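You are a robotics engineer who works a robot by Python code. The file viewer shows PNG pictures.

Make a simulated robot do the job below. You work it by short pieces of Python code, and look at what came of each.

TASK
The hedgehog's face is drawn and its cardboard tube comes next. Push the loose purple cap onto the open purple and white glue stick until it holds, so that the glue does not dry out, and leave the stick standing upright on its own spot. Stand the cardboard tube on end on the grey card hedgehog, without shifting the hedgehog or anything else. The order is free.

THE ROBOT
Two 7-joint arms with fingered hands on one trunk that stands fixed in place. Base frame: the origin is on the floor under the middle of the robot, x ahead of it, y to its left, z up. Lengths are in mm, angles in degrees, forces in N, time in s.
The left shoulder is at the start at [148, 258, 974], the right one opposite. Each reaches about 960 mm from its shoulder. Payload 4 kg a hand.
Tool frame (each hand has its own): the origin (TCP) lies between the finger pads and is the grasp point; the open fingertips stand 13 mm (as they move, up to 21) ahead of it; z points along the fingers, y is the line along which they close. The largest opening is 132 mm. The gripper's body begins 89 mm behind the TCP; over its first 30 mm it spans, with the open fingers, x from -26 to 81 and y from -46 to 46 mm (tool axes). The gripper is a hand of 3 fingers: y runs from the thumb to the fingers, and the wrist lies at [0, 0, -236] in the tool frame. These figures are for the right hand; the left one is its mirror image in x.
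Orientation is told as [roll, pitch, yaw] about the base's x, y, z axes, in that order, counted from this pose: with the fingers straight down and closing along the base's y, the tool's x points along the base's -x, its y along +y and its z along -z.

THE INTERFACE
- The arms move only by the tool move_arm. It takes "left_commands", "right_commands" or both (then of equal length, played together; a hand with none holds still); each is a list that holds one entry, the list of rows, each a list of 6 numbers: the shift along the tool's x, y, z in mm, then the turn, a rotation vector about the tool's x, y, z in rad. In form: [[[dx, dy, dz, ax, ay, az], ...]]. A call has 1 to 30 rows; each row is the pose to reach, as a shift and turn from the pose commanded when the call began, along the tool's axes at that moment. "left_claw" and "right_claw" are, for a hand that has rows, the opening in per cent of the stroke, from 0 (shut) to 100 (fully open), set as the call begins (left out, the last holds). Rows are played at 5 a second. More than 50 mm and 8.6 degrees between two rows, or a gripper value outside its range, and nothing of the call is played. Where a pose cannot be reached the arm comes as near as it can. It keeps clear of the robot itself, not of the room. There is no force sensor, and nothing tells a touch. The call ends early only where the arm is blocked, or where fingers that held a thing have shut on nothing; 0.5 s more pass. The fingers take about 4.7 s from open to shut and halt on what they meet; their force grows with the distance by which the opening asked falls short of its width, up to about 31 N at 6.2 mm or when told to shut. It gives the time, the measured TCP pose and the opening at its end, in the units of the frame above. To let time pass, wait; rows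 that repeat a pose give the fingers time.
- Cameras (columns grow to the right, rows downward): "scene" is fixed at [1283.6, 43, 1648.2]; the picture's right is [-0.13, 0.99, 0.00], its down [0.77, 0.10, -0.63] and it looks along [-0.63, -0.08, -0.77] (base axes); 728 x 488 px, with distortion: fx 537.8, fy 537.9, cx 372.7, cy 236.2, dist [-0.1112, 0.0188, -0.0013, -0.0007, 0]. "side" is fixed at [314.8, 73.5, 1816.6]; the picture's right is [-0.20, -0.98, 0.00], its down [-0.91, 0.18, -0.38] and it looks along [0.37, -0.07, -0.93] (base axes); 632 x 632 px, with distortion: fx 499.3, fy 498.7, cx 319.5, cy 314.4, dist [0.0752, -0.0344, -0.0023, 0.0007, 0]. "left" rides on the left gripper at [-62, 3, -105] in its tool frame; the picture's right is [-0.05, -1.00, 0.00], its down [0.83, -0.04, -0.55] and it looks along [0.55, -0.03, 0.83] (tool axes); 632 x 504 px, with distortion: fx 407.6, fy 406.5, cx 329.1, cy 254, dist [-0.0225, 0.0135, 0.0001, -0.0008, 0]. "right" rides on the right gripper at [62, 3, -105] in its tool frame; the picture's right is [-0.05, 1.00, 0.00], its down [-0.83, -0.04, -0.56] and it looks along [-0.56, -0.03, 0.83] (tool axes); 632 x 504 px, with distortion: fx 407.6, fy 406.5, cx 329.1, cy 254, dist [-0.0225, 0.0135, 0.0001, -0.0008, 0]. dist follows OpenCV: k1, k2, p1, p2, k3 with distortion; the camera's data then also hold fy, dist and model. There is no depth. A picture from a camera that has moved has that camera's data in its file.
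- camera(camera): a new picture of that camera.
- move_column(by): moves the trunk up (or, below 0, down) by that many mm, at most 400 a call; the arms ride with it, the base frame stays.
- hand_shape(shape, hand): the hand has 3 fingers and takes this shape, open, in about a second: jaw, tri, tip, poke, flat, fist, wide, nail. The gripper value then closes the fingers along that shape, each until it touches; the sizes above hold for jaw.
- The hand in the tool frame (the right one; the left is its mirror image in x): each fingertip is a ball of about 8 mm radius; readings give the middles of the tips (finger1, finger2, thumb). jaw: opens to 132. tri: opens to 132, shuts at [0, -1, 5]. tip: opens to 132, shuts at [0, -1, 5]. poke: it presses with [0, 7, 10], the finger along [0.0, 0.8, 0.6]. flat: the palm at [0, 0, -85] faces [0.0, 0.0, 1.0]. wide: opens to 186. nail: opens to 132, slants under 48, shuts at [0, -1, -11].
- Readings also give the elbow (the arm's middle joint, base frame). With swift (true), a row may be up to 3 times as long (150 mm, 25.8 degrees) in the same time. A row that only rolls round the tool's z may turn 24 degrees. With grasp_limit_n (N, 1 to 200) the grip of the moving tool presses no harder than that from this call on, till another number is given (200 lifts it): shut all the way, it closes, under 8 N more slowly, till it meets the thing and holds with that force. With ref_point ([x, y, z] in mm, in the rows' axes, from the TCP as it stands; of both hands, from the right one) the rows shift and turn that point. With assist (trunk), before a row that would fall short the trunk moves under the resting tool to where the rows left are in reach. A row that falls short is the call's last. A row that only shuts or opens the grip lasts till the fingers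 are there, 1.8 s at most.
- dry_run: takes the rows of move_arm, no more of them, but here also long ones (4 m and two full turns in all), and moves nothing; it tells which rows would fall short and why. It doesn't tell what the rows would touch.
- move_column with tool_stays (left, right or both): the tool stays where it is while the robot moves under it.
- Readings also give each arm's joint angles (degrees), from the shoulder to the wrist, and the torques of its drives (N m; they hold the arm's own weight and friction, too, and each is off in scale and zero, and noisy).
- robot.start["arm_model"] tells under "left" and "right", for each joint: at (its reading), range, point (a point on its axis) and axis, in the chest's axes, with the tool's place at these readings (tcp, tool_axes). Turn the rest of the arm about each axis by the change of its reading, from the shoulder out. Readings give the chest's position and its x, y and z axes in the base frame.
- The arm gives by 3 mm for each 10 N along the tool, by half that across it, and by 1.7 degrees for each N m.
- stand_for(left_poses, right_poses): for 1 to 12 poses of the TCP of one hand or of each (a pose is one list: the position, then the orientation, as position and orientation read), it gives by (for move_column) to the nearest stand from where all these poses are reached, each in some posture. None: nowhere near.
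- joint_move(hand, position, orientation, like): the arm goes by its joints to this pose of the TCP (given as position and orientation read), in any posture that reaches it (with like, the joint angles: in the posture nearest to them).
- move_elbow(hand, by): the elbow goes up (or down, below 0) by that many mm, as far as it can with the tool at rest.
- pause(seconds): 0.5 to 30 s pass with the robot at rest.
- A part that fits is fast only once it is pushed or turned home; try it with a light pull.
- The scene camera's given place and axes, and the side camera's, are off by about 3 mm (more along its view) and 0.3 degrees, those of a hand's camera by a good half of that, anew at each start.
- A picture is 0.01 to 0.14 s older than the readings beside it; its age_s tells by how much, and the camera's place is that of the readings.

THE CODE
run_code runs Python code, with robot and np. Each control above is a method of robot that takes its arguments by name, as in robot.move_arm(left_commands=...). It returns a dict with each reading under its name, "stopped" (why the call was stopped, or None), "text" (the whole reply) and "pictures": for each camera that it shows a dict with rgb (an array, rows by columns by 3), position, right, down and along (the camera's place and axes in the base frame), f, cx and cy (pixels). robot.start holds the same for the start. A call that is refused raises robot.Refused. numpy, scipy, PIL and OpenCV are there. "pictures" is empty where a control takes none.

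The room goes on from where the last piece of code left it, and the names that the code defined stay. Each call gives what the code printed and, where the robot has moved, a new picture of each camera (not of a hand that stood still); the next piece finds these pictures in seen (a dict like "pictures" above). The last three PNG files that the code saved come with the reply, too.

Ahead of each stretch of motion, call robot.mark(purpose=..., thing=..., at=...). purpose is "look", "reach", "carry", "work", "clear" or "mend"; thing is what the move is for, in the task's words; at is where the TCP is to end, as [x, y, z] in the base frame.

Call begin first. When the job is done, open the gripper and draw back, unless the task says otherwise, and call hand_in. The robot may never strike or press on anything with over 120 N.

Request:
begin()

```text
The code runs in /workdir/runs/start0.
time_s: 0.0
left_position: [536.0, 429.0, 987.4]
left_orientation: [0.0, 0.1, -0.1]
left_gripper_width: 131.9
left_shape: jaw
left_fingertips: [[-11.8, 73.7, 5.3], [11.9, 74.1, 5.4], [0.1, -75.0, 4.3]]
left_joint angles: [15.3, 113.3, 29.2, 95.0, -64.6, 105.0, -73.6]
left_joint torques: [12.22, 12.41, 10.75, -3.59, 0.67, 0.01, -0.15]
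left_elbow: [197.0, 564.2, 1118.7]
right_position: [460.5, -496.5, 988.6]
right_orientation: [0.0, 0.1, 0.0]
right_gripper_width: 131.9
right_shape: jaw
right_fingertips: [[12.5, 74.0, 5.7], [-11.7, 74.4, 4.9], [0.1, -74.7, 4.2]]
right_joint angles: [53.3, 118.6, -11.4, 100.5, -61.0, 103.2, 94.0]
right_joint torques: [3.9, 14.47, 6.1, -3.11, 0.7, -0.13, 0.12]
right_elbow: [98.8, -560.5, 1129.1]
trunk travel left (down, up): [-48.0, 414.0]
chest position: [115.8, -0.3, 990.1]
chest axes: [[0.9051, 0.0001, -0.4252], [0.0, 1.0, 0.0001], [0.4252, -0.0001, 0.9051]]
at 0 s; pictures: scene, right, left, side
```

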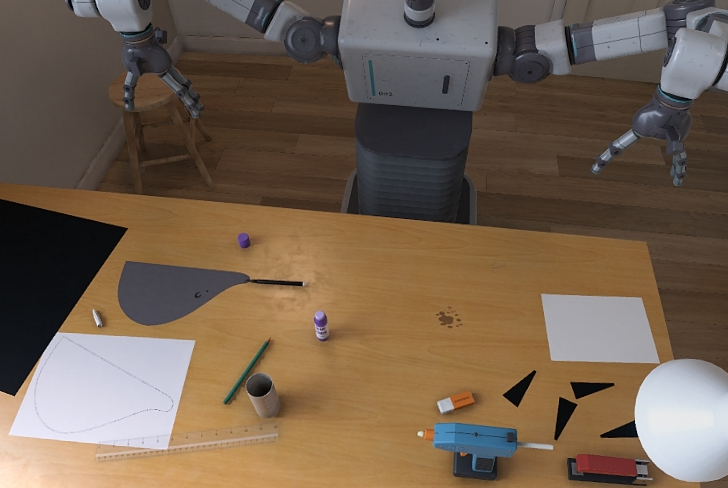

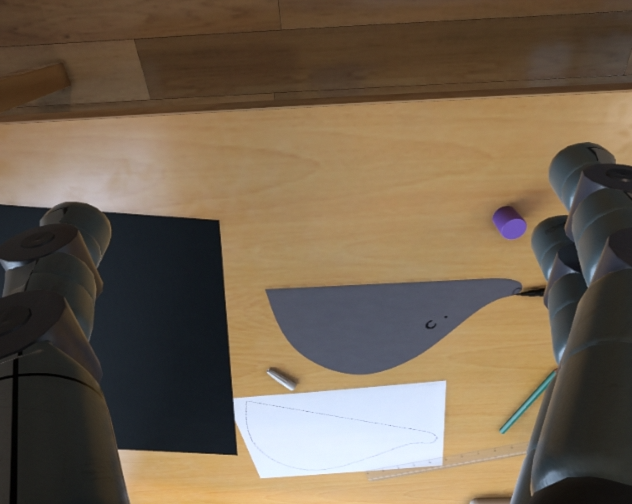

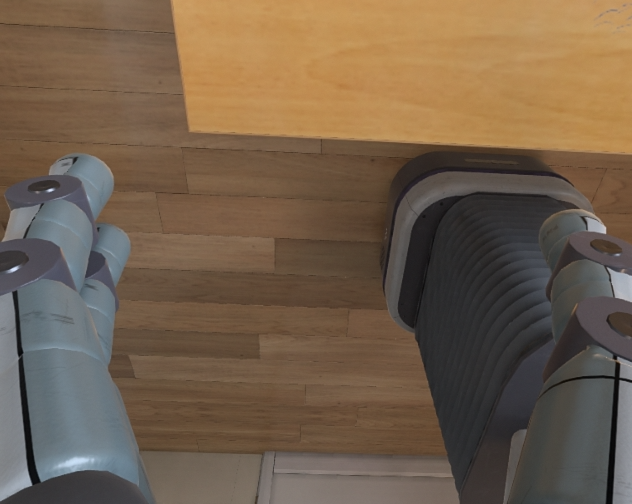

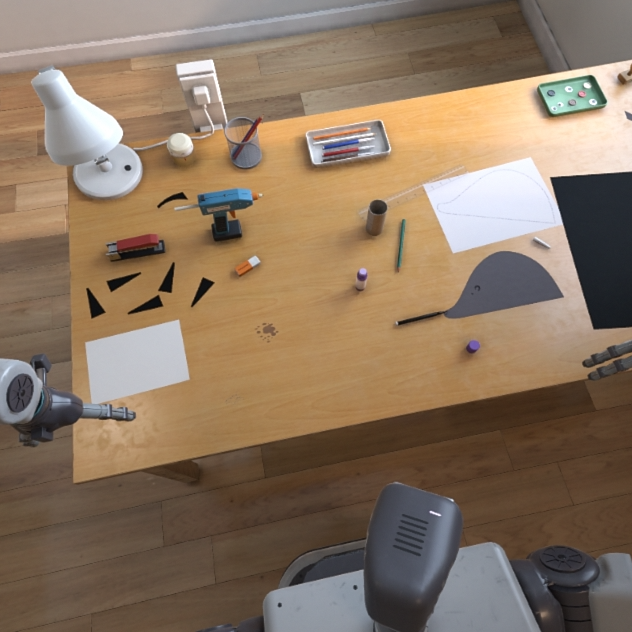

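```python
import cv2, json
from PIL import Image
S=robot.start
print(S.keys())
for k,v in S.items():
    if k not in('pictures','text'): print(k, v)
for n,p in S['pictures'].items():
    print(n,{k:(v if k!='rgb' else v.shape) for k,v in p.items()})
def crop(p,x0,y0,x1,y1,s,name,grid=10):
    im=p['rgb'][y0:y1,x0:x1]
    im=cv2.resize(im,None,fx=s,fy=s,interpolation=cv2.INTER_CUBIC)
    im=np.ascontiguousarray(im)
    if grid:
        for x in range((x0//grid+1)*grid,x1,grid):
            X=int((x-x0+0.5)*s); cv2.line(im,(X,0),(X,8),(255,255,0),1); cv2.putText(im,str(x),(X-12,20),cv2.FONT_HERSHEY_SIMPLEX,0.35,(255,255,255),1)
        for y in range((y0//grid+1)*grid,y1,grid):
            Y=int((y-y0+0.5)*s); cv2.line(im,(0,Y),(8,Y),(255,255,0),1); cv2.putText(im,str(y),(10,Y+4),cv2.FONT_HERSHEY_SIMPLEX,0.35,(255,255,255),1)
    if name: Image.fromarray(im).save(name)
    return im
P=S['pictures']
crop(P['scene'],210,220,360,430,6,'a.png')
crop(P['side'],340,185,500,365,6,'b.png')
crop(P['right'],470,185,550,255,10,'c.png')
```

```text
dict_keys(['stopped', 'text', 'time_s', 'left_position', 'left_orientation', 'left_gripper_width', 'left_shape', 'left_fingertips', 'left_joint angles', 'left_joint torques', 'left_elbow', 'right_position', 'right_orientation', 'right_gripper_width', 'right_shape', 'right_fingertips', 'right_joint angles', 'right_joint torques', 'right_elbow', 'trunk travel left (down, up)', 'chest position', 'chest axes', 'pictures', 'arm_model'])
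stopped None
time_s 0.0
left_position [536.0, 429.0, 987.4]
left_orientation [0.0, 0.1, -0.1]
left_gripper_width 131.9
left_shape jaw
left_fingertips [[-11.8, 73.7, 5.3], [11.9, 74.1, 5.4], [0.1, -75.0, 4.3]]
left_joint angles [15.3, 113.3, 29.2, 95.0, -64.6, 105.0, -73.6]
left_joint torques [12.22, 12.41, 10.75, -3.59, 0.67, 0.01, -0.15]
left_elbow [197.0, 564.2, 1118.7]
right_position [460.5, -496.5, 988.6]
right_orientation [0.0, 0.1, 0.0]
right_gripper_width 131.9
right_shape jaw
right_fingertips [[12.5, 74.0, 5.7], [-11.7, 74.4, 4.9], [0.1, -74.7, 4.2]]
right_joint angles [53.3, 118.6, -11.4, 100.5, -61.0, 103.2, 94.0]
right_joint torques [3.9, 14.47, 6.1, -3.11, 0.7, -0.13, 0.12]
right_elbow [98.8, -560.5, 1129.1]
trunk travel left (down, up) [-48.0, 414.0]
chest position [115.8, -0.3, 990.1]
chest axes [[0.9051, 0.0001, -0.4252], [0.0, 1.0, 0.0001], [0.4252, -0.0001, 0.9051]]
arm_model {'left': {'at': [15.35, 113.32, 29.21, 94.99, -64.62, 104.99, -73.63], 'range': [[-66.0, 170.0], [-23.0, 147.0], [-147.0, 147.0], [2.0, 144.0], [-164.0, 164.0], [-115.0, 115.0], [-172.0, 172.0]], 'point': [[35.1, 184.8, -0.6], [35.1, 258.3, -0.6], [24.2, 351.9, 38.2], [21.6, 564.1, 149.9], [106.8, 560.0, 238.9], [274.1, 428.5, 390.8], [297.7, 428.5, 341.1]], 'axis': [[-0.0001, -1.0, 0.0001], [0.963, 0.0, 0.2694], [0.1066, -0.9183, -0.3812], [0.6858, 0.3455, -0.6405], [-0.7265, 0.2723, -0.631], [0.2546, 0.9595, 0.1209], [-0.4287, -0.0001, 0.9035]], 'slides': [False, False, False, False, False, False, False], 'tcp': [375.4, 428.6, 177.2], 'tool_axes': [[-0.9035, 0.0, -0.4287], [0.0, 1.0, 0.0001], [0.4287, 0.0001, -0.9035]]}, 'right': {'at': [53.33, 118.62, -11.38, 100.54, -61.02, 103.21, 93.98], 'range': [[-66.0, 170.0], [-23.0, 147.0], [-147.0, 147.0], [2.0, 144.0], [-164.0, 164.0],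 [-115.0, 115.0], [-172.0, 172.0]], 'point': [[35.0, -184.5, -0.5], [35.0, -258.0, -0.5], [-4.2, -347.5, 28.4], [-73.2, -559.1, 117.7], [11.9, -578.8, 204.6], [205.2, -496.7, 360.4], [228.7, -496.7, 310.7]], 'axis': [[-0.0001, -1.0, 0.0001], [-0.5933, -0.0001, -0.805], [-0.3856, -0.8778, 0.2843], [-0.5757, 0.4697, 0.6693], [0.7794, 0.0676, 0.6229], [-0.0627, 0.9976, -0.0299], [0.4287, -0.0002, -0.9034]], 'slides': [False, False, False, False, False, False, False], 'tcp': [306.5, -496.8, 146.9], 'tool_axes': [[-0.9034, 0.0, -0.4287], [0.0, 1.0, -0.0002], [0.4287, -0.0002, -0.9034]]}}
scene {'position': array([1283.6,   43. , 1648.2]), 'right': array([-0.1255,  0.9921,  0.    ]), 'down': array([ 0.7667,  0.0969, -0.6347]), 'along': array([-0.6297, -0.0796, -0.7728]), 'f': 537.8, 'cx': 372.7, 'cy': 236.2, 'fy': 537.9, 'dist': array([-0.1112,  0.0188, -0.0013, -0.0007,  0.    ]), 'model': 'radial', 'age_s': 0.04, 'rgb': (488, 728, 3)}
right {'position': array([ 399.3, -493.2, 1094.7]), 'right': array([5.220e-02, 9.987e-01, 5.000e-04]), 'down': array([ 0.8307, -0.0436,  0.555 ]), 'along': array([ 0.5543, -0.0286, -0.8318]), 'f': 407.6, 'cx': 329.1, 'cy': 254.0, 'fy': 406.5, 'dist': array([-0.0225,  0.0135,  0.0001, -0.0008,  0.    ]), 'model': 'radial', 'age_s': 0.028, 'rgb': (504, 632, 3)}
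left {'position': array([ 597.4,  431.4, 1092.5]), 'right': array([ 5.270e-02, -9.987e-01,  7.000e-04]), 'down': array([-0.8295, -0.0434,  0.5568]), 'along': array([-0.5561, -0.0299, -0.8306]), 'f': 407.6, 'cx': 329.1, 'cy': 254.0, 'fy': 406.5, 'dist': array([-0.0225,  0.0135,  0.0001, -0.0008,  0.    ]), 'model': 'radial', 'age_s': 0.02, 'rgb': (504, 632, 3)}
side {'position': array([ 314.8,   73.5, 1816.6]), 'right': array([-0.1994, -0.9799,  0.    ]), 'down': array([-0.9081,  0.1848, -0.3759]), 'along': array([ 0.3683, -0.075 , -0.9267]), 'f': 499.3, 'cx': 319.5, 'cy': 314.4, 'fy': 498.7, 'dist': array([ 0.0752, -0.0344, -0.0023,  0.0007,  0.    ]), 'model': 'radial', 'age_s': 0.035, 'rgb': (632, 632, 3)}
at 0 s; pictures: a.png, b.png, c.png
```

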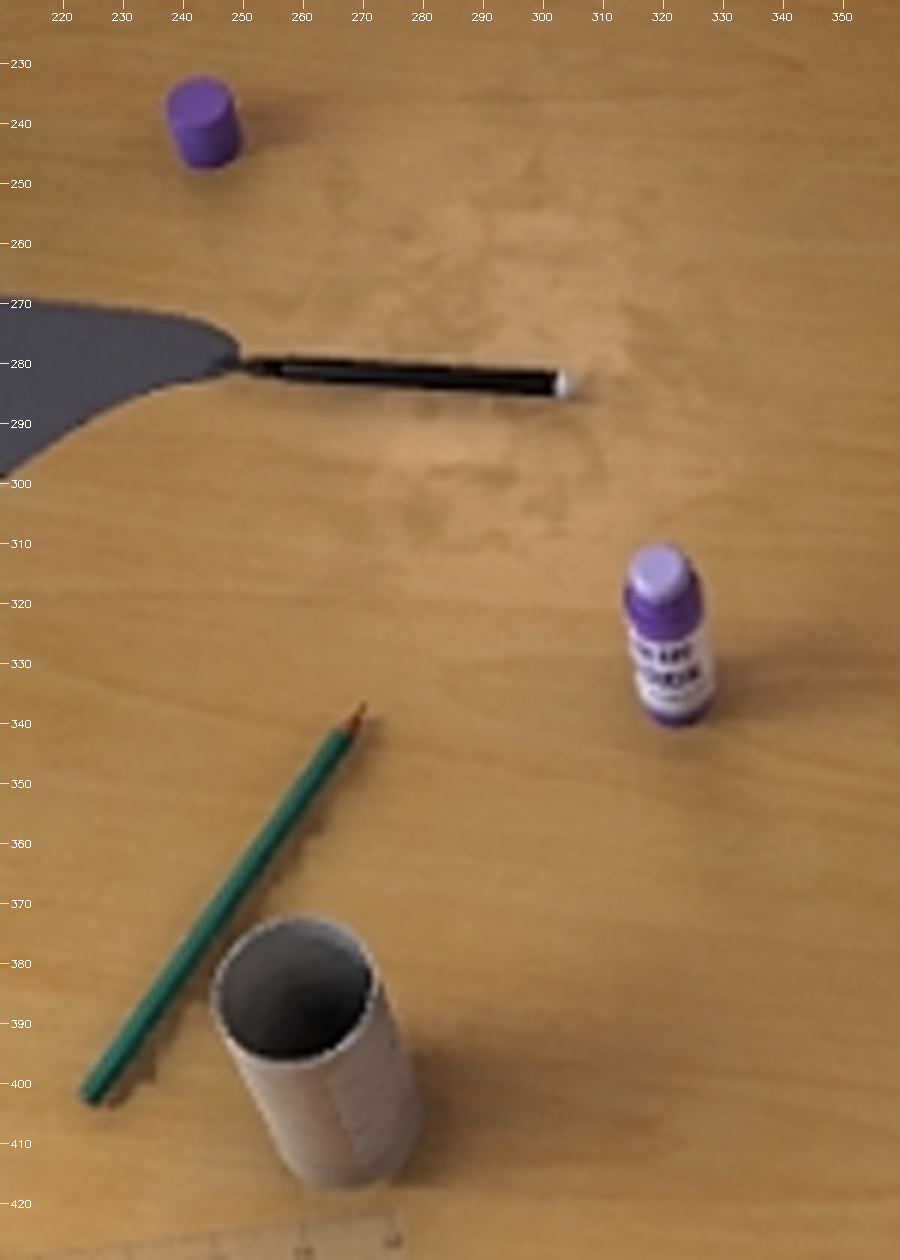

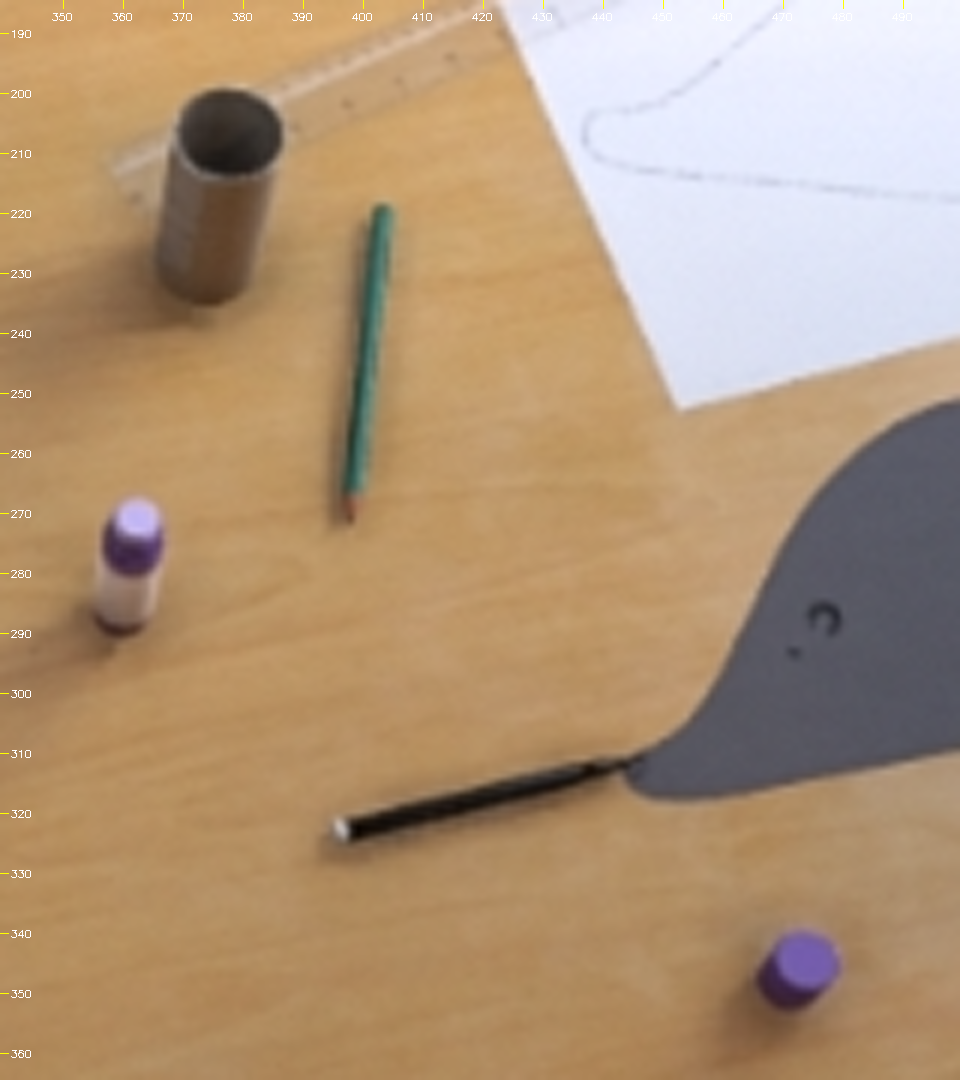

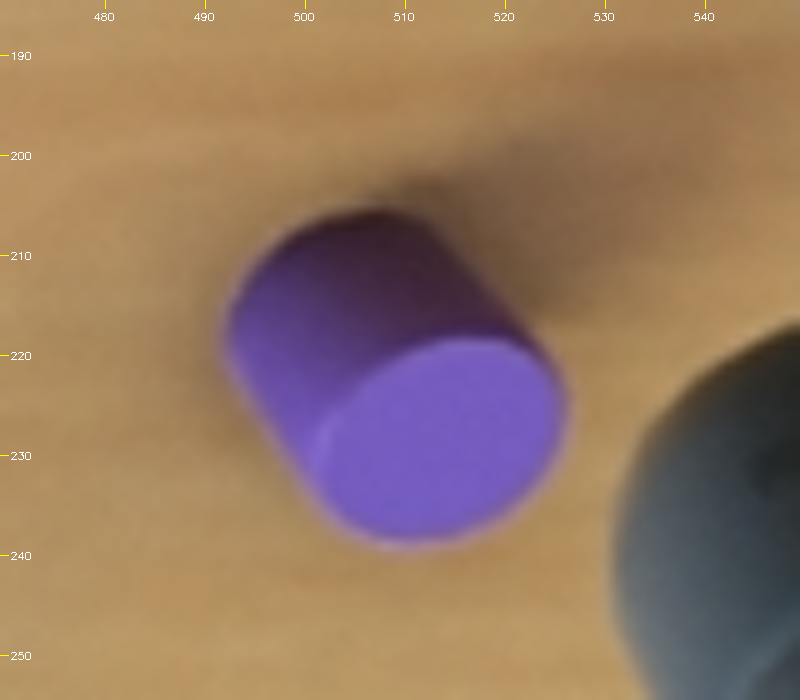

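```python
def K(p): return np.array([[p['f'],0,p['cx']],[0,p.get('fy',p['f']),p['cy']],[0,0,1.]])
def Rc(p):
    R=np.array([p['right'],p['down'],p['along']],float)
    u,s,vt=np.linalg.svd(R); return u@vt
def ray(p,uv):
    n=cv2.undistortPointsIter(np.array([[uv]],float),K(p),np.array(p['dist'],float),None,None,(3,50,1e-9))[0,0]
    d=Rc(p).T@np.array([n[0],n[1],1]); return np.array(p['position'],float),d/np.linalg.norm(d)
def proj(p,X):
    X=np.atleast_2d(np.array(X,float)); Y=(X-p['position'])@Rc(p).T
    return cv2.projectPoints(Y,np.zeros(3),np.zeros(3),K(p),np.array(p['dist'],float))[0][:,0]
def onz(p,uv,z):
    o,d=ray(p,uv); return o+d*(z-o[2])/d[2]
def tri(obs):
    A=np.zeros((3,3));b=np.zeros(3);rs=[]
    for p,uv in obs:
        o,d=ray(p,uv);M=np.eye(3)-np.outer(d,d);A+=M;b+=M@o;rs.append((o,M))
    X=np.linalg.solve(A,b); return X.round(1),[round(float(np.linalg.norm(M@(X-o))),1) for o,M in rs]
sc,sd,rt=P['scene'],P['side'],P['right']
print('cap top',tri([(sc,(242.7,236.4)),(sd,(473.7,344.3)),(rt,(513.7,228.8))]))
print('cap top',tri([(sc,(242.7,236.4)),(sd,(473.7,344.3))]))
print('glue top',tri([(sc,(319,314.2)),(sd,(362.5,270.7))]))
print('tube top',tri([(sc,(258.7,384.2)),(sd,(378,206.3))]))
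print('pen end',tri([(sc,(303.3,283.3)),(sd,(396.2,322.6))]))
print('pencil tip',tri([(sc,(270.3,336.8)),(sd,(397.8,271.7))]))
print('paper corner',tri([(sc,(195.3,340.3)),(sd,(452.7,253)),(rt,(446,380))]))
print('hedge corner',tri([(sc,(125.5,261)),(sd,(564,297)),(rt,(265.5,289.5))]))
print('black corner',tri([(sc,(128,228)),(sd,(593.5,329)),(rt,(219.5,220))]))
crop(sc,105,245,265,350,6,'a.png')
crop(sd,435,235,605,340,6,'b.png')
crop(rt,200,200,560,400,3,'c.png',20)
```

```text
cap top (array([ 597.6, -328.4,  763.3]), [3.8, 3.2, 3.0])
cap top (array([ 595.7, -328.4,  761.1]), [3.0, 3.0])
glue top (array([ 796.7, -119.3,  815.6]), [3.5, 3.5])
tube top (array([ 947.1, -190.7,  826.6]), [3.7, 3.7])
pen end (array([ 686.1, -178.7,  742.6]), [3.5, 3.5])
pencil tip (array([ 813.7, -216.8,  739.2]), [3.3, 3.3])
paper corner (array([ 839.7, -360.4,  739.4]), [5.0, 4.5, 4.0])
hedge corner (array([ 675.7, -576.7,  738.3]), [4.8, 4.2, 4.3])
black corner (array([ 586.5, -609.9,  738.5]), [4.8, 3.4, 3.7])
at 0 s; pictures: a.png, b.png, c.png
```

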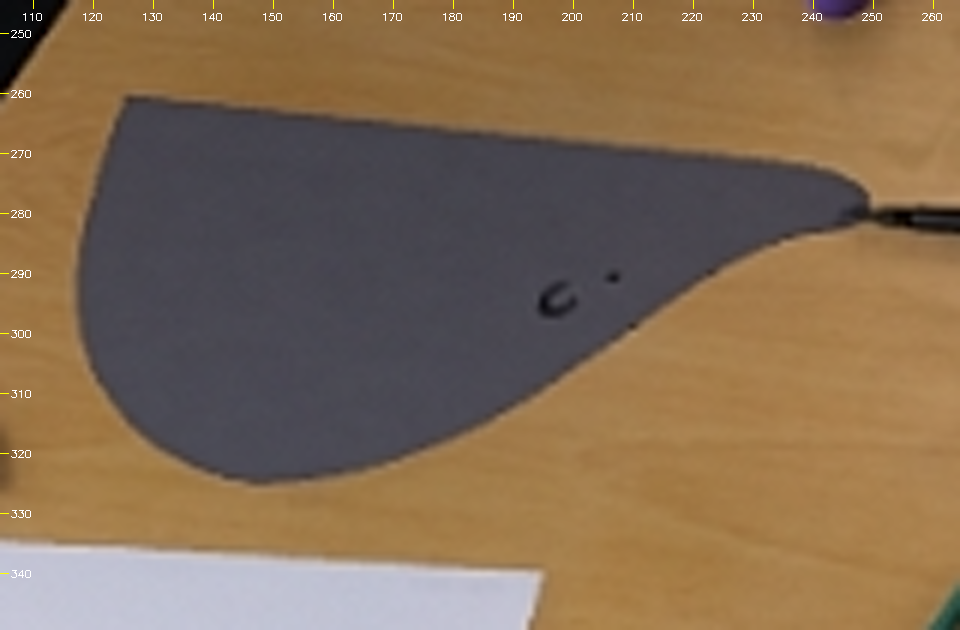

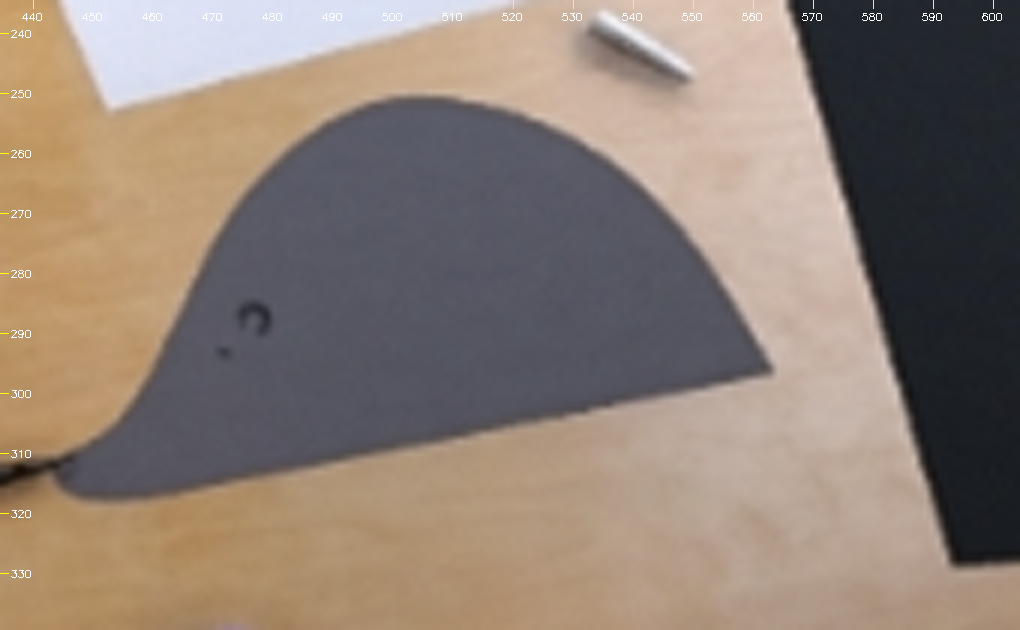

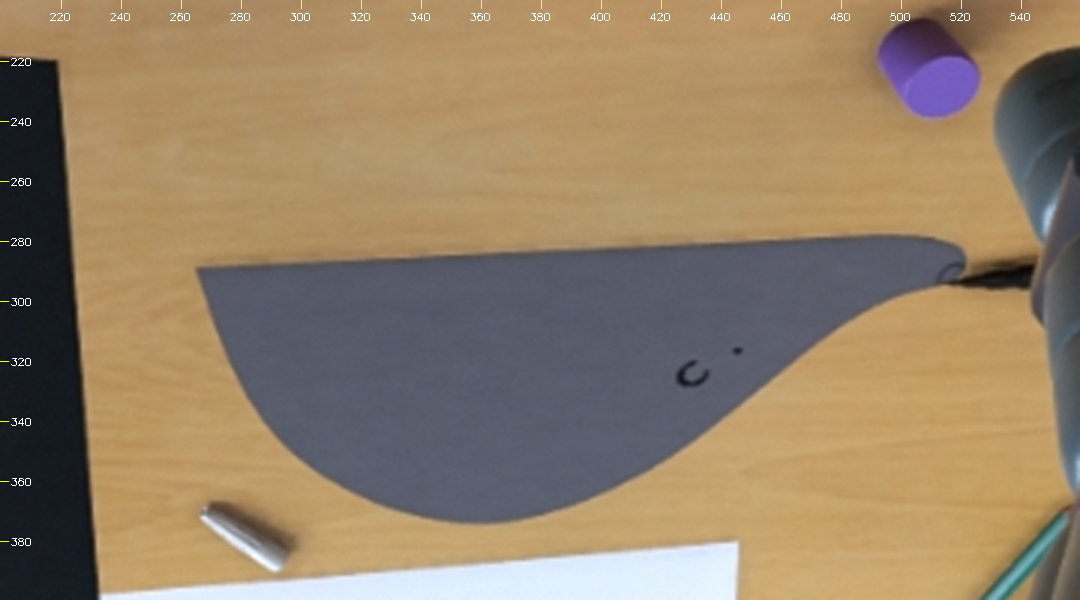

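```python
from scipy.spatial.transform import Rotation as Rot, Slerp
R0=np.diag([-1.,1,-1])
def Rof(o): return Rot.from_euler('xyz',o,degrees=True).as_matrix()@R0
def row(p0,Ra,p,Rb): return list(map(float,np.r_[Ra.T@(np.array(p,float)-p0),Rot.from_matrix(Ra.T@Rb).as_rotvec()]))
cmd={'p':np.array(S['right_position'],float),'R':Rof(S['right_orientation'])}
def dry(poses):
    r=robot.dry_run(right_commands=[[row(cmd['p'],cmd['R'],p,Rof(o)) for p,o in poses]]); print(r['text'])
dry([([598,-328,830],[0,0,0]),([598,-328,760],[0,0,0]),([598,-328,860],[0,0,0]),([797,-119,860],[0,0,0]),([797,-119,810],[0,0,0]),([797,-119,880],[0,0,0])])
for pit in (0,-15,-25,-35,-45):
    print(pit, Rof([0,pit,0])[:,2].round(2))
    dry([([797,-119,880],[0,0,0]),([947,-191,880],[0,pit,0]),([947,-191,810],[0,pit,0]),([947,-191,860],[0,pit,0]),([725,-480,860],[0,pit,0]),([725,-480,810],[0,pit,0])])
print(robot.stand_for(right_poses=[[947,-191,815,0,0,0]])['text'])
for uv in [(160,292)]: print(onz(sc,uv,738.5))
print(onz(sd,(510,279),738.5),onz(rt,(355,330),738.5))
print(onz(rt,(513.7,228.8),763.3))
```

```text
right hand would fall short: row 4, 5, 6 (row 4: joint 2 at its end (1 is at the shoulder); short by 95.0 mm and 0.0 degrees; another posture of the arm reaches the last pose; with assist the robot looks for a place from which the rows are in reach)
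right fingertips at the last pose, as now bent (base frame): [[784.0, -45.0, 878.0], [808.0, -45.0, 878.0], [796.0, -194.0, 879.0]]
0 [ 0.  0. -1.]
right hand would fall short: row 1, 2, 3, 4, 5 (row 1: joint 2 at its end (1 is at the shoulder); short by 105.0 mm and 0.0 degrees; another posture of the arm reaches the last pose; with assist the robot looks for a place from which the rows are in reach)
right fingertips at the last pose, as now bent (base frame): [[712.0, -406.0, 807.0], [736.0, -406.0, 807.0], [724.0, -555.0, 808.0]]
-15 [ 0.26  0.   -0.97]
right hand would fall short: row 1, 2, 3, 4, 5 (row 1: joint 2 at its end (1 is at the shoulder); short by 105.0 mm and 0.0 degrees; another posture of the arm reaches the last pose; with assist the robot looks for a place from which the rows are in reach)
right fingertips at the last pose, as now bent (base frame): [[714.0, -406.0, 804.0], [737.0, -406.0, 811.0], [725.0, -555.0, 809.0]]
-25 [ 0.42  0.   -0.91]
right hand would fall short: row 1, 2, 3, 4, 5 (row 1: joint 2 at its end (1 is at the shoulder); short by 105.0 mm and 0.0 degrees; another posture of the arm reaches the last pose; with assist the robot looks for a place from which the rows are in reach)
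right fingertips at the last pose, as now bent (base frame): [[716.0, -406.0, 803.0], [737.0, -406.0, 813.0], [726.0, -555.0, 809.0]]
-35 [ 0.57  0.   -0.82]
right hand would fall short: row 1, 2, 3, 4, 5 (row 1: joint 2 at its end (1 is at the shoulder); short by 105.0 mm and 0.0 degrees; another posture of the arm reaches the last pose; with assist the robot looks for a place from which the rows are in reach)
right fingertips at the last pose, as now bent (base frame): [[717.0, -406.0, 801.0], [737.0, -406.0, 815.0], [727.0, -555.0, 809.0]]
-45 [ 0.71  0.   -0.71]
right hand would fall short: row 1, 2, 3, 4 (row 1: joint 2 at its end (1 is at the shoulder); short by 105.0 mm and 0.0 degrees; another posture of the arm reaches the last pose; with assist the robot looks for a place from which the rows are in reach)
right fingertips at the last pose, as now bent (base frame): [[719.0, -406.0, 800.0], [736.0, -406.0, 817.0], [727.0, -555.0, 810.0]]
by: None
[ 744.3422896  -464.89830893  738.5       ]
[ 741.69230478 -474.31848042  738.5       ] [ 748.21647714 -480.08566506  738.5       ]
[ 600.64451759 -329.14278885  763.3       ]
at 0 s; pictures: scene, side
```

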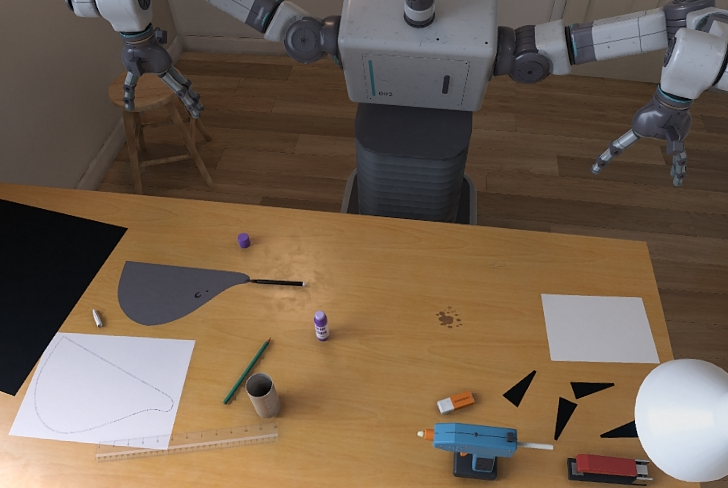

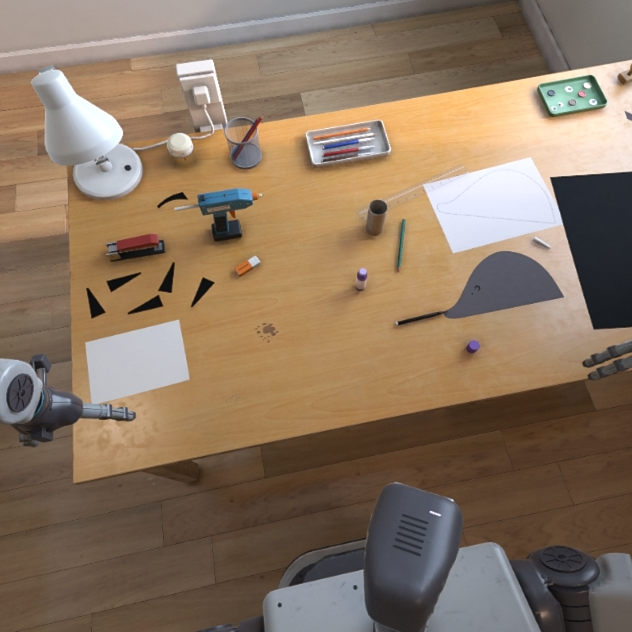

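```python
from scipy.optimize import least_squares
AM=S['arm_model']['right']
Cp=np.array(S['chest position']);CA=np.array(S['chest axes']).T
def fk(q,AM=AM,Cp=Cp,CA=CA):
    R=np.eye(3);t=np.zeros(3);pts=[];axs=[]
    for i in range(7):
        a=np.array(AM['axis'][i]);a=a/np.linalg.norm(a);p=np.array(AM['point'][i])
        pts.append(Cp+CA@(R@p+t));axs.append(CA@R@a)
        Ri=Rot.from_rotvec(a*np.radians(q[i]-AM['at'][i])).as_matrix()
        t=R@(p-Ri@p)+t;R=R@Ri
    return Cp+CA@(R@np.array(AM['tcp'])+t),CA@R@np.array(AM['tool_axes']).T,np.array(pts),np.array(axs)
p,R,pts,_=fk(AM['at']);print(p,R.round(2),pts.round())
lo,hi=np.array(AM['range']).T
def ik(p,R,q0,ez=None):
    def f(q):
        P_,R_,pts,_=fk(q)
        r=np.r_[P_-p,300*Rot.from_matrix(R_@R.T).as_rotvec(),1e-3*(q-q0)]
        if ez is not None: r=np.r_[r,0.05*(pts[3][2]-ez)]
        return r
    s=least_squares(f,np.clip(q0,lo+1,hi-1),bounds=(lo,hi)); return s.x,np.linalg.norm(s.fun[:6]),fk(s.x)[2][3]
for nm,p,o in [('cap',[598,-328,760],[0,0,0]),('stick',[797,-119,815],[0,0,0]),('stickup',[797,-119,870],[0,0,0]),('stick',[797,-119,815],[0,-15,0]),('tube',[947,-191,810],[0,-25,0]),('tube',[947,-191,810],[0,-35,0]),('tube',[947,-191,810],[0,-45,0]),('hedge',[745,-475,810],[0,-35,0])]:
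    q0=np.array(AM['at'])
    for ez in (1130,1080,1030,980,930,880):
        q,e,el=ik(np.array(p),Rof(o),q0,ez);q0=q
        print(nm,o,ez,q.round(),round(e,1),el.round())
```

```text
[ 455.67503 -497.08404  992.68571] [[-1. -0.  0.]
 [-0.  1. -0.]
 [-0. -0. -1.]] [[ 147. -185.  975.]
 [ 147. -258.  975.]
 [ 124. -348. 1018.]
 [ 100. -559. 1128.]
 [ 214. -579. 1170.]
 [ 455. -497. 1229.]
 [ 455. -497. 1174.]]
cap [0, 0, 0] 1130 [-13. 128.  25. 102. -63.  67. 117.] 0.0 [ 304. -518. 1130.]
cap [0, 0, 0] 1080 [-24. 120.  41. 101. -73.  76. 121.] 0.0 [ 303. -543. 1080.]
cap [0, 0, 0] 1030 [-41. 114.  63. 101. -81.  84. 123.] 0.0 [ 304. -556. 1030.]
cap [0, 0, 0] 980 [-63. 112.  91. 101. -89.  92. 123.] 0.0 [ 306. -560.  980.]
cap [0, 0, 0] 930 [-66. 112.  94. 101. -90.  93. 123.] 0.0 [ 306. -560.  975.]
cap [0, 0, 0] 880 [-66. 112.  94. 101. -90.  93. 123.] 0.0 [ 306. -560.  975.]
stick [0, 0, 0] 1130 [-58. 147.  89.  68. -85.  86. 125.] 68.8 [ 447. -417. 1011.]
stick [0, 0, 0] 1080 [-58. 147.  89.  68. -85.  87. 125.] 68.8 [ 447. -417. 1011.]
stick [0, 0, 0] 1030 [-58. 147.  89.  68. -85.  87. 125.] 68.8 [ 447. -417. 1011.]
stick [0, 0, 0] 980 [-58. 147.  89.  68. -85.  87. 125.] 68.8 [ 447. -417. 1010.]
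stick [0, 0, 0] 930 [-58. 147.  89.  68. -85.  87. 125.] 68.8 [ 447. -417. 1010.]
stick [0, 0, 0] 880 [-58. 147.  89.  68. -85.  87. 125.] 68.8 [ 447. -417. 1009.]
stickup [0, 0, 0] 1130 [-53. 147.  88.  67. -82.  89. 125.] 74.1 [ 443. -417. 1037.]
stickup [0, 0, 0] 1080 [-53. 147.  88.  67. -82.  90. 125.] 74.1 [ 443. -417. 1036.]
stickup [0, 0, 0] 1030 [-53. 147.  88.  67. -82.  90. 125.] 74.1 [ 443. -417. 1036.]
stickup [0, 0, 0] 980 [-53. 147.  89.  67. -82.  90. 125.] 74.1 [ 443. -417. 1035.]
stickup [0, 0, 0] 930 [-53. 147.  89.  67. -82.  90. 125.] 74.1 [ 443. -417. 1035.]
stickup [0, 0, 0] 880 [-54. 147.  89.  67. -82.  90. 125.] 74.1 [ 443. -417. 1035.]
stick [0, -15, 0] 1130 [-58. 147.  90.  74. -95.  80. 131.] 33.4 [ 447. -417. 1011.]
stick [0, -15, 0] 1080 [-59. 147.  91.  74. -95.  80. 131.] 33.4 [ 447. -417. 1010.]
stick [0, -15, 0] 1030 [-59. 147.  91.  74. -95.  80. 131.] 33.4 [ 447. -417. 1009.]
stick [0, -15, 0] 980 [-59. 147.  91.  74. -96.  81. 131.] 33.4 [ 447. -417. 1008.]
stick [0, -15, 0] 930 [-59. 147.  91.  74. -96.  81. 131.] 33.4 [ 447. -417. 1008.]
stick [0, -15, 0] 880 [-59. 147.  92.  74. -96.  81. 131.] 33.4 [ 447. -417. 1007.]
tube [0, -25, 0] 1130 [-62. 147.  92.  57. -99.  64. 115.] 68.9 [ 449. -417.  992.]
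tube [0, -25, 0] 1080 [-62. 147.  92.  57. -99.  64. 115.] 68.9 [ 449. -417.  992.]
tube [0, -25, 0] 1030 [ -62.  147.   92.   57. -100.   64.  115.] 68.9 [ 449. -417.  992.]
tube [0, -25, 0] 980 [ -62.  147.   92.   57. -100.   64.  115.] 68.9 [ 449. -417.  991.]
tube [0, -25, 0] 930 [ -62.  147.   92.   57. -100.   64.  115.] 68.9 [ 449. -417.  991.]
tube [0, -25, 0] 880 [ -62.  147.   92.   57. -100.   64.  115.] 68.9 [ 449. -417.  991.]
tube [0, -35, 0] 1130 [ -63.  147.   93.   60. -107.   58.  120.] 44.2 [ 449. -417.  986.]
tube [0, -35, 0] 1080 [ -63.  147.   93.   60. -107.   58.  120.] 44.1 [ 449. -417.  985.]
tube [0, -35, 0] 1030 [ -64.  147.   93.   60. -107.   59.  120.] 44.1 [ 449. -417.  985.]
tube [0, -35, 0] 980 [ -64.  147.   93.   60. -107.   59.  120.] 44.1 [ 449. -417.  984.]
tube [0, -35, 0] 930 [ -64.  147.   94.   60. -108.   59.  120.] 44.1 [ 449. -417.  984.]
tube [0, -35, 0] 880 [ -64.  147.   94.   60. -108.   59.  120.] 44.1 [ 449. -417.  983.]
tube [0, -45, 0] 1130 [ -65.  147.   94.   63. -117.   53.  127.] 22.2 [ 449. -417.  978.]
tube [0, -45, 0] 1080 [ -65.  147.   94.   63. -117.   53.  127.] 22.2 [ 449. -417.  977.]
tube [0, -45, 0] 1030 [ -65.  147.   95.   63. -117.   53.  127.] 22.2 [ 449. -417.  976.]
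tube [0, -45, 0] 980 [ -66.  147.   95.   63. -117.   54.  127.] 22.2 [ 449. -417.  975.]
tube [0, -45, 0] 930 [ -66.  147.   95.   63. -118.   54.  127.] 22.2 [ 449. -417.  974.]
tube [0, -45, 0] 880 [ -66.  147.   96.   63. -118.   54.  127.] 22.2 [ 449. -417.  973.]
hedge [0, -35, 0] 1130 [ -2. 124.   7.  90. -63.  34.  97.] 0.0 [ 263. -539. 1130.]
hedge [0, -35, 0] 1080 [-10. 114.  24.  89. -77.  43. 102.] 0.0 [ 254. -565. 1080.]
hedge [0, -35, 0] 1030 [-27. 106.  49.  89. -88.  52. 104.] 0.0 [ 251. -578. 1030.]
hedge [0, -35, 0] 980 [-63. 103.  93.  89. -97.  61. 103.] 0.0 [ 252. -583.  980.]
hedge [0, -35, 0] 930 [-66. 103.  96.  89. -98.  61. 103.] 0.0 [ 252. -583.  977.]
hedge [0, -35, 0] 880 [-66. 103.  96.  89. -98.  61. 103.] 0.0 [ 252. -583.  977.]
at 0 s; pictures: none, as the robot has not moved
```

```python
for nm,p,o in [('precap',[598,-328,850],[0,0,0]),('cap',[598,-328,760],[0,0,0]),('stick',[797,-119,815],[0,0,0]),('stickup',[797,-119,870],[0,0,0]),('tube',[947,-191,810],[0,-20,0]),('tube',[947,-191,810],[0,-25,0]),('tubeup',[947,-191,860],[0,-25,0]),('tube',[947,-191,810],[0,-30,0]),('tube',[947,-191,810],[0,-35,0]),('hedge',[745,-475,810],[0,-30,0])]:
    q0=np.array([117,68,-89,101,-89,92,123.])
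    for ez in (1030,980,930,880):
        q,e,el=ik(np.array(p),Rof(o),q0,ez);q0=q
        print(nm,o,ez,q.round(),round(e,1),el.round())
qs=np.array(AM['at'])
for ez in (1020,990,960):
    qe,e,el=ik(np.array([590,-330,850]),Rof([0,0,0]),np.array([117,68,-89,101,-89,92,123.]),ez)
    print(qe.round())
    for t in np.linspace(0,1,7):
        p,R,pts,_=fk(qs+(qe-qs)*t);print('  ',p.round(),R[:,2].round(2),pts[3].round())
```

```text
precap [0, 0, 0] 1030 [ 136.   66. -100.   98.  -80.   98.  123.] 0.0 [ 306. -555. 1030.]
precap [0, 0, 0] 980 [113.  65. -72.  98. -88. 106. 124.] 0.0 [ 319. -553.  980.]
precap [0, 0, 0] 930 [ 96.  60. -49.  98. -97. 115. 123.] 0.0 [ 333. -541.  932.]
precap [0, 0, 0] 880 [ 96.  60. -49.  98. -97. 115. 123.] 0.2 [ 332. -541.  932.]
cap [0, 0, 0] 1030 [ 139.   66. -117.  101.  -81.   84.  123.] 0.0 [ 304. -556. 1030.]
cap [0, 0, 0] 980 [117.  68. -89. 101. -89.  92. 123.] 0.0 [ 306. -560.  980.]
cap [0, 0, 0] 930 [ 94.  65. -62. 101. -97. 101. 123.] 0.0 [ 309. -555.  930.]
cap [0, 0, 0] 880 [  78.   60.  -40.  101. -105.  109.  121.] 0.0 [ 313. -541.  880.]
stick [0, 0, 0] 1030 [ 125.   15. -101.   42.  -77.   92.  116.] 0.0 [ 479. -315. 1030.]
stick [0, 0, 0] 980 [ 114.   14.  -70.   42. -106.  102.  116.] 0.0 [ 484. -311.  980.]
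stick [0, 0, 0] 930 [ 103.    8.  -39.   45. -136.  112.  111.] 0.0 [ 484. -288.  930.]
stick [0, 0, 0] 880 [ 101.    6.  -31.   46. -145.  115.  109.] 0.1 [ 483. -277.  917.]
stickup [0, 0, 0] 1030 [124.  13. -83.  38. -92. 102. 115.] 0.0 [ 481. -303. 1030.]
stickup [0, 0, 0] 980 [ 112.    9.  -48.   40. -126.  113.  112.] 0.0 [ 487. -288.  980.]
stickup [0, 0, 0] 930 [ 110.    7.  -40.   41. -134.  115.  111.] 0.1 [ 488. -281.  969.]
stickup [0, 0, 0] 880 [ 110.    7.  -40.   41. -134.  115.  111.] 0.3 [ 488. -281.  968.]
tube [0, -20, 0] 1030 [ 116.    1.  -16.    7. -164.   77.   91.] 6.3 [ 486. -255. 1011.]
tube [0, -20, 0] 980 [ 115.    1.  -16.    8. -164.   78.   91.] 6.3 [ 487. -256. 1008.]
tube [0, -20, 0] 930 [ 115.    1.  -16.    9. -164.   78.   91.] 6.4 [ 487. -257. 1004.]
tube [0, -20, 0] 880 [ 114.    1.  -16.   11. -164.   79.   92.] 6.5 [ 487. -258. 1000.]
tube [0, -25, 0] 1030 [ 128.    8. -140.   23.  -44.   61.   98.] 0.0 [ 483. -283. 1030.]
tube [0, -25, 0] 980 [ 113.    9.  -55.   22. -127.   75.   99.] 0.0 [ 487. -286.  980.]
tube [0, -25, 0] 930 [ 105.    4.  -17.   28. -164.   82.   94.] 0.1 [ 487. -274.  946.]
tube [0, -25, 0] 880 [ 105.    4.  -17.   29. -164.   82.   94.] 0.5 [ 487. -274.  944.]
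tubeup [0, -25, 0] 1030 [ 127.    7. -117.   15.  -65.   70.   97.] 0.0 [ 484. -269. 1030.]
tubeup [0, -25, 0] 980 [ 112.    3.  -16.   23. -164.   84.   93.] 0.1 [ 488. -269.  986.]
tubeup [0, -25, 0] 930 [ 111.    3.  -16.   24. -164.   84.   93.] 0.6 [ 488. -269.  983.]
tubeup [0, -25, 0] 880 [ 111.    3.  -16.   24. -164.   84.   93.] 1.1 [ 488. -270.  981.]
tube [0, -30, 0] 1030 [ 127.   15. -117.   33.  -72.   58.  107.] 0.0 [ 478. -320. 1030.]
tube [0, -30, 0] 980 [ 114.   17.  -75.   34. -112.   69.  107.] 0.0 [ 482. -326.  980.]
tube [0, -30, 0] 930 [ 103.   12.  -36.   38. -146.   78.  101.] 0.0 [ 482. -309.  930.]
tube [0, -30, 0] 880 [  98.    6.  -17.   41. -164.   82.   96.] 0.1 [ 480. -286.  905.]
tube [0, -35, 0] 1030 [ 127.   20. -112.   42.  -83.   54.  114.] 0.0 [ 472. -346. 1030.]
tube [0, -35, 0] 980 [ 115.   21.  -80.   43. -110.   64.  113.] 0.0 [ 475. -353.  980.]
tube [0, -35, 0] 930 [ 104.   18.  -51.   45. -135.   73.  108.] 0.0 [ 475. -341.  930.]
tube [0, -35, 0] 880 [  94.    9.  -20.   49. -162.   80.   99.] 0.0 [ 472. -301.  880.]
hedge [0, -30, 0] 1030 [ 147.   72. -124.   85.  -86.   58.  102.] 0.0 [ 266. -573. 1030.]
hedge [0, -30, 0] 980 [116.  74. -85.  85. -96.  67. 102.] 0.0 [ 269. -577.  980.]
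hedge [0, -30, 0] 930 [  86.   71.  -47.   86. -106.   75.  100.] 0.0 [ 275. -571.  930.]
hedge [0, -30, 0] 880 [  71.   63.  -23.   86. -116.   84.   97.] 0.0 [ 287. -555.  880.]
[132.  67. -95. 100. -81. 100. 123.]
   [ 456. -497.  993.] [ 0. -0. -1.] [ 100. -559. 1128.]
   [ 461. -509.  947.] [ 0.03  0.12 -0.99] [ 100. -582. 1071.]
   [ 482. -493.  903.] [ 0.02  0.21 -0.98] [ 122. -595. 1022.]
   [ 512. -456.  871.] [ 0.01  0.26 -0.97] [ 162. -599.  989.]
   [ 542. -409.  852.] [-0.02  0.24 -0.97] [ 211. -593.  977.]
   [ 569. -363.  846.] [-0.03  0.15 -0.99] [ 261. -580.  988.]
   [ 590. -330.  850.] [ 0.  0. -1.] [ 302. -559. 1020.]
[118.  67. -78. 100. -86. 105. 124.]
   [ 456. -497.  993.] [ 0. -0. -1.] [ 100. -559. 1128.]
   [ 462. -508.  950.] [ 0.02  0.1  -0.99] [ 104. -582. 1074.]
   [ 481. -496.  909.] [ 0.01  0.17 -0.99] [ 126. -595. 1027.]
   [ 508. -465.  876.] [-0.01  0.21 -0.98] [ 164. -599.  991.]
   [ 538. -422.  856.] [-0.02  0.19 -0.98] [ 211. -593.  972.]
   [ 566. -374.  848.] [-0.03  0.12 -0.99] [ 262. -579.  972.]
   [ 590. -330.  850.] [ 0.  0. -1.] [ 310. -558.  990.]
[105.  65. -61. 100. -91. 110. 124.]
   [ 456. -497.  993.] [ 0. -0. -1.] [ 100. -559. 1128.]
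   [ 463. -507.  952.] [ 0.01  0.08 -1.  ] [ 108. -582. 1076.]
   [ 481. -496.  913.] [-0.    0.14 -0.99] [ 132. -595. 1028.]
   [ 506. -469.  881.] [-0.02  0.16 -0.99] [ 170. -598.  990.]
   [ 536. -429.  859.] [-0.03  0.15 -0.99] [ 216. -592.  965.]
   [ 565. -381.  849.] [-0.03  0.09 -1.  ] [ 267. -577.  954.]
   [ 590. -330.  850.] [ 0.  0. -1.] [ 318. -553.  960.]
at 0 s; pictures: none, as the robot has not moved
```

```python
robot.mark(purpose="reach",thing="loose purple cap",at=[599,-329,762])
LOG=[]
def show(r):
    LOG.append(r)
    for k in ['stopped','time_s','right_position','right_orientation','right_gripper_width','right_fingertips','right_joint angles','right_joint torques','right_elbow','chest position']: print(k,r.get(k))
r=robot.joint_move(hand='right',position=[598,-329,840],orientation=[0,0,0],like=[118,67,-80,100,-86,104,124])
show(r); print(r['text'][:300])
cmd={'p':np.array([598,-329,840.]),'R':Rof([0,0,0])}
```

```text
stopped None
time_s 3.8
right_position [597.6, -329.3, 838.9]
right_orientation [-0.2, 0.1, -0.3]
right_gripper_width 131.9
right_fingertips [[12.5, 74.0, 5.7], [-11.7, 74.4, 4.9], [0.1, -74.7, 4.2]]
right_joint angles [115.6, 66.4, -75.9, 99.8, -87.4, 104.3, 123.9]
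right_joint torques [15.13, 0.27, 7.82, 0.1, 0.76, -0.04, 0.08]
right_elbow [311.3, -560.2, 985.7]
chest position [115.9, 0.0, 990.7]
time_s: 3.8
left_position: [536.0, 429.4, 987.2]
left_orientation: [0.0, 0.1, -0.1]
left_gripper_width: 131.9
left_shape: jaw
left_fingertips: [[-11.8, 73.7, 5.3], [11.9, 74.1, 5.4], [0.1, -75.0, 4.3]]
left_joint angles: [15.4, 113.2, 29.1, 95.1, -64.7, 105.0, -73.6]
left_joint torques: [11.94, 13.0
at 4 s; pictures: scene, right, side
```

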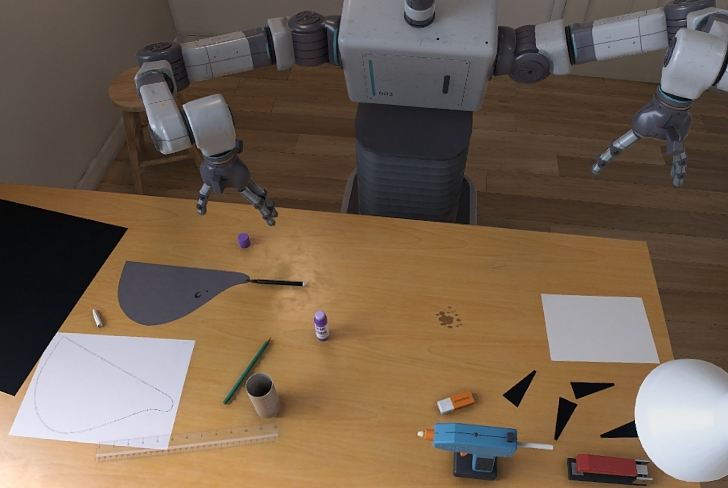

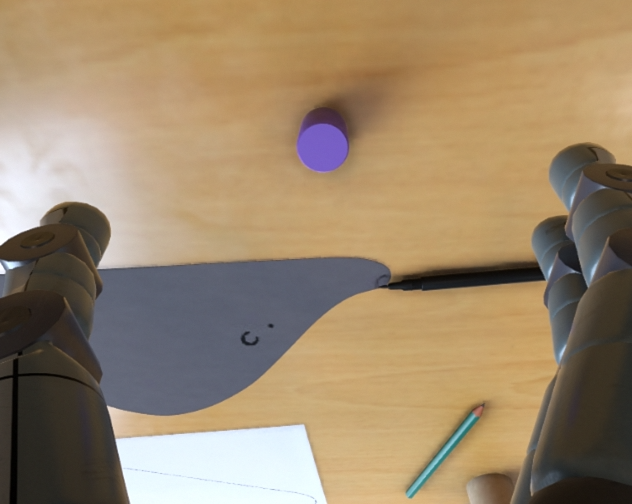

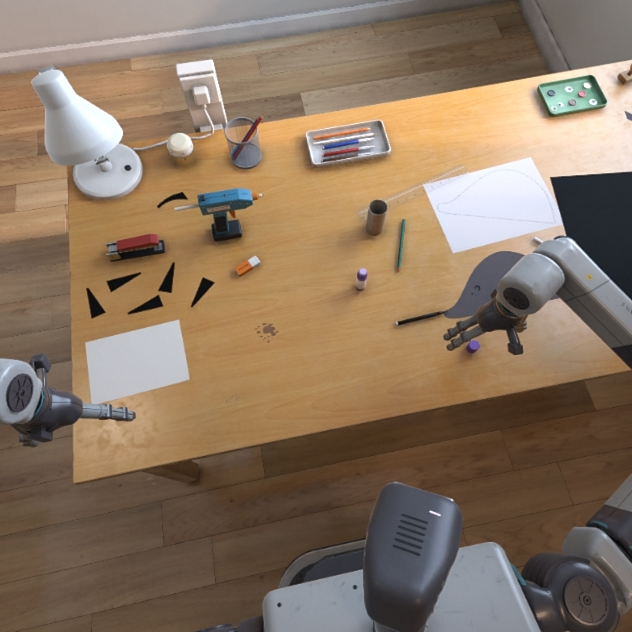

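```python
V1=dict(seen); h1=V1['right']
print({k:v for k,v in h1.items() if k!='rgb'})
from scipy import ndimage as ndi
def contour_sub(p,box,fun,thr,s=6):
    x0,y0,x1,y1=box
    a=fun(p['rgb'][y0:y1,x0:x1].astype(np.float32))
    a=cv2.resize(a,None,fx=s,fy=s,interpolation=cv2.INTER_CUBIC)
    cs,_=cv2.findContours((a>thr).astype(np.uint8),cv2.RETR_EXTERNAL,cv2.CHAIN_APPROX_NONE)
    c=max(cs,key=cv2.contourArea)[:,0].astype(float)
    return (c+0.5)/s-0.5+[x0,y0]
purp=lambda im:(im[...,2]-im[...,1])/(im.sum(-1)+30)
th=np.linspace(0,2*np.pi,120,endpoint=False)
def circ(c,r,R=np.eye(3)): return np.array(c)+r*np.c_[np.cos(th),np.sin(th),0*th]@R.T
def hull(p,X): return cv2.convexHull(proj(p,X).astype(np.float32))
def sd_hull(H,pts): return np.array([cv2.pointPolygonTest(H,(float(u),float(v)),True) for u,v in pts])
c0=contour_sub(rt,(485,198,530,245),purp,0.0)[::6];c1=contour_sub(h1,(285,95,360,185),purp,0.0)[::8]
def f(x):
    X=np.r_[circ([x[0],x[1],x[2]],x[4]),circ([x[0],x[1],x[3]],x[4])]
    return np.r_[sd_hull(hull(rt,X),c0),sd_hull(hull(h1,X),c1)]
def lsq(f,x0,**k):
    x0=np.array(x0,float)
    def jac(x):
        return np.array([(f(x+e*0.03)-f(x-e*0.03))/0.06 for e in np.eye(len(x))]).T
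    return least_squares(f,x0,jac=jac,**k)
s=lsq(f,[599,-329,738,763,12]);print(s.x,np.std(s.fun))
def overlay(p,box,s,curves,name,pts=None):
    im=crop(p,*box,s,None,10 if box[2]-box[0]<170 else 20)
    for X in curves:
        uv=(proj(p,X)-box[:2]+0.5)*s-0.5
        for q in uv: cv2.circle(im,tuple(int(round(a)) for a in q),1,(0,255,0),-1)
    if pts is not None:
        for q in (np.array(pts)-box[:2]+0.5)*s-0.5: cv2.circle(im,tuple(int(round(a)) for a in q),1,(255,0,0),-1)
    Image.fromarray(im).save(name)
x=s.x
overlay(h1,(280,95,365,185),10,[circ([x[0],x[1],x[2]],x[4]),circ([x[0],x[1],x[3]],x[4])],'a.png')
crop(h1,230,310,290,360,10,'b.png')
print('eye',tri([(rt,(445.3,316.5)),(h1,(270.7,325.7))]))
print('paper',tri([(rt,(445.6,380)),(h1,(304,424.3))]))
overlay(h1,(0,0,632,504),2,[np.array(r['right_position'])+(circ(t,8,Rot.from_euler('y',-34,degrees=True).as_matrix()))@Rof(r['right_orientation']).T for t in r['right_fingertips']],'c.png')
```

```text
{'position': array([ 536.7, -325.3,  945.5]), 'right': array([ 0.055 ,  0.9985, -0.0039]), 'down': array([ 0.8309, -0.0436,  0.5547]), 'along': array([ 0.5537, -0.0337, -0.8321]), 'f': 407.6, 'cx': 329.1, 'cy': 254.0, 'fy': 406.5, 'dist': array([-0.0225,  0.0135,  0.0001, -0.0008,  0.    ]), 'model': 'radial', 'age_s': 0.026}
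[ 597.55947454 -332.36973261  745.97268207  768.13924904   11.8560022 ] 0.43417256674608135
eye (array([ 726.3, -375.8,  744.7]), [0.0, 0.0])
paper (array([ 838.7, -363.4,  744.7]), [0.2, 0.2])
at 4 s; pictures: a.png, b.png, c.png
```

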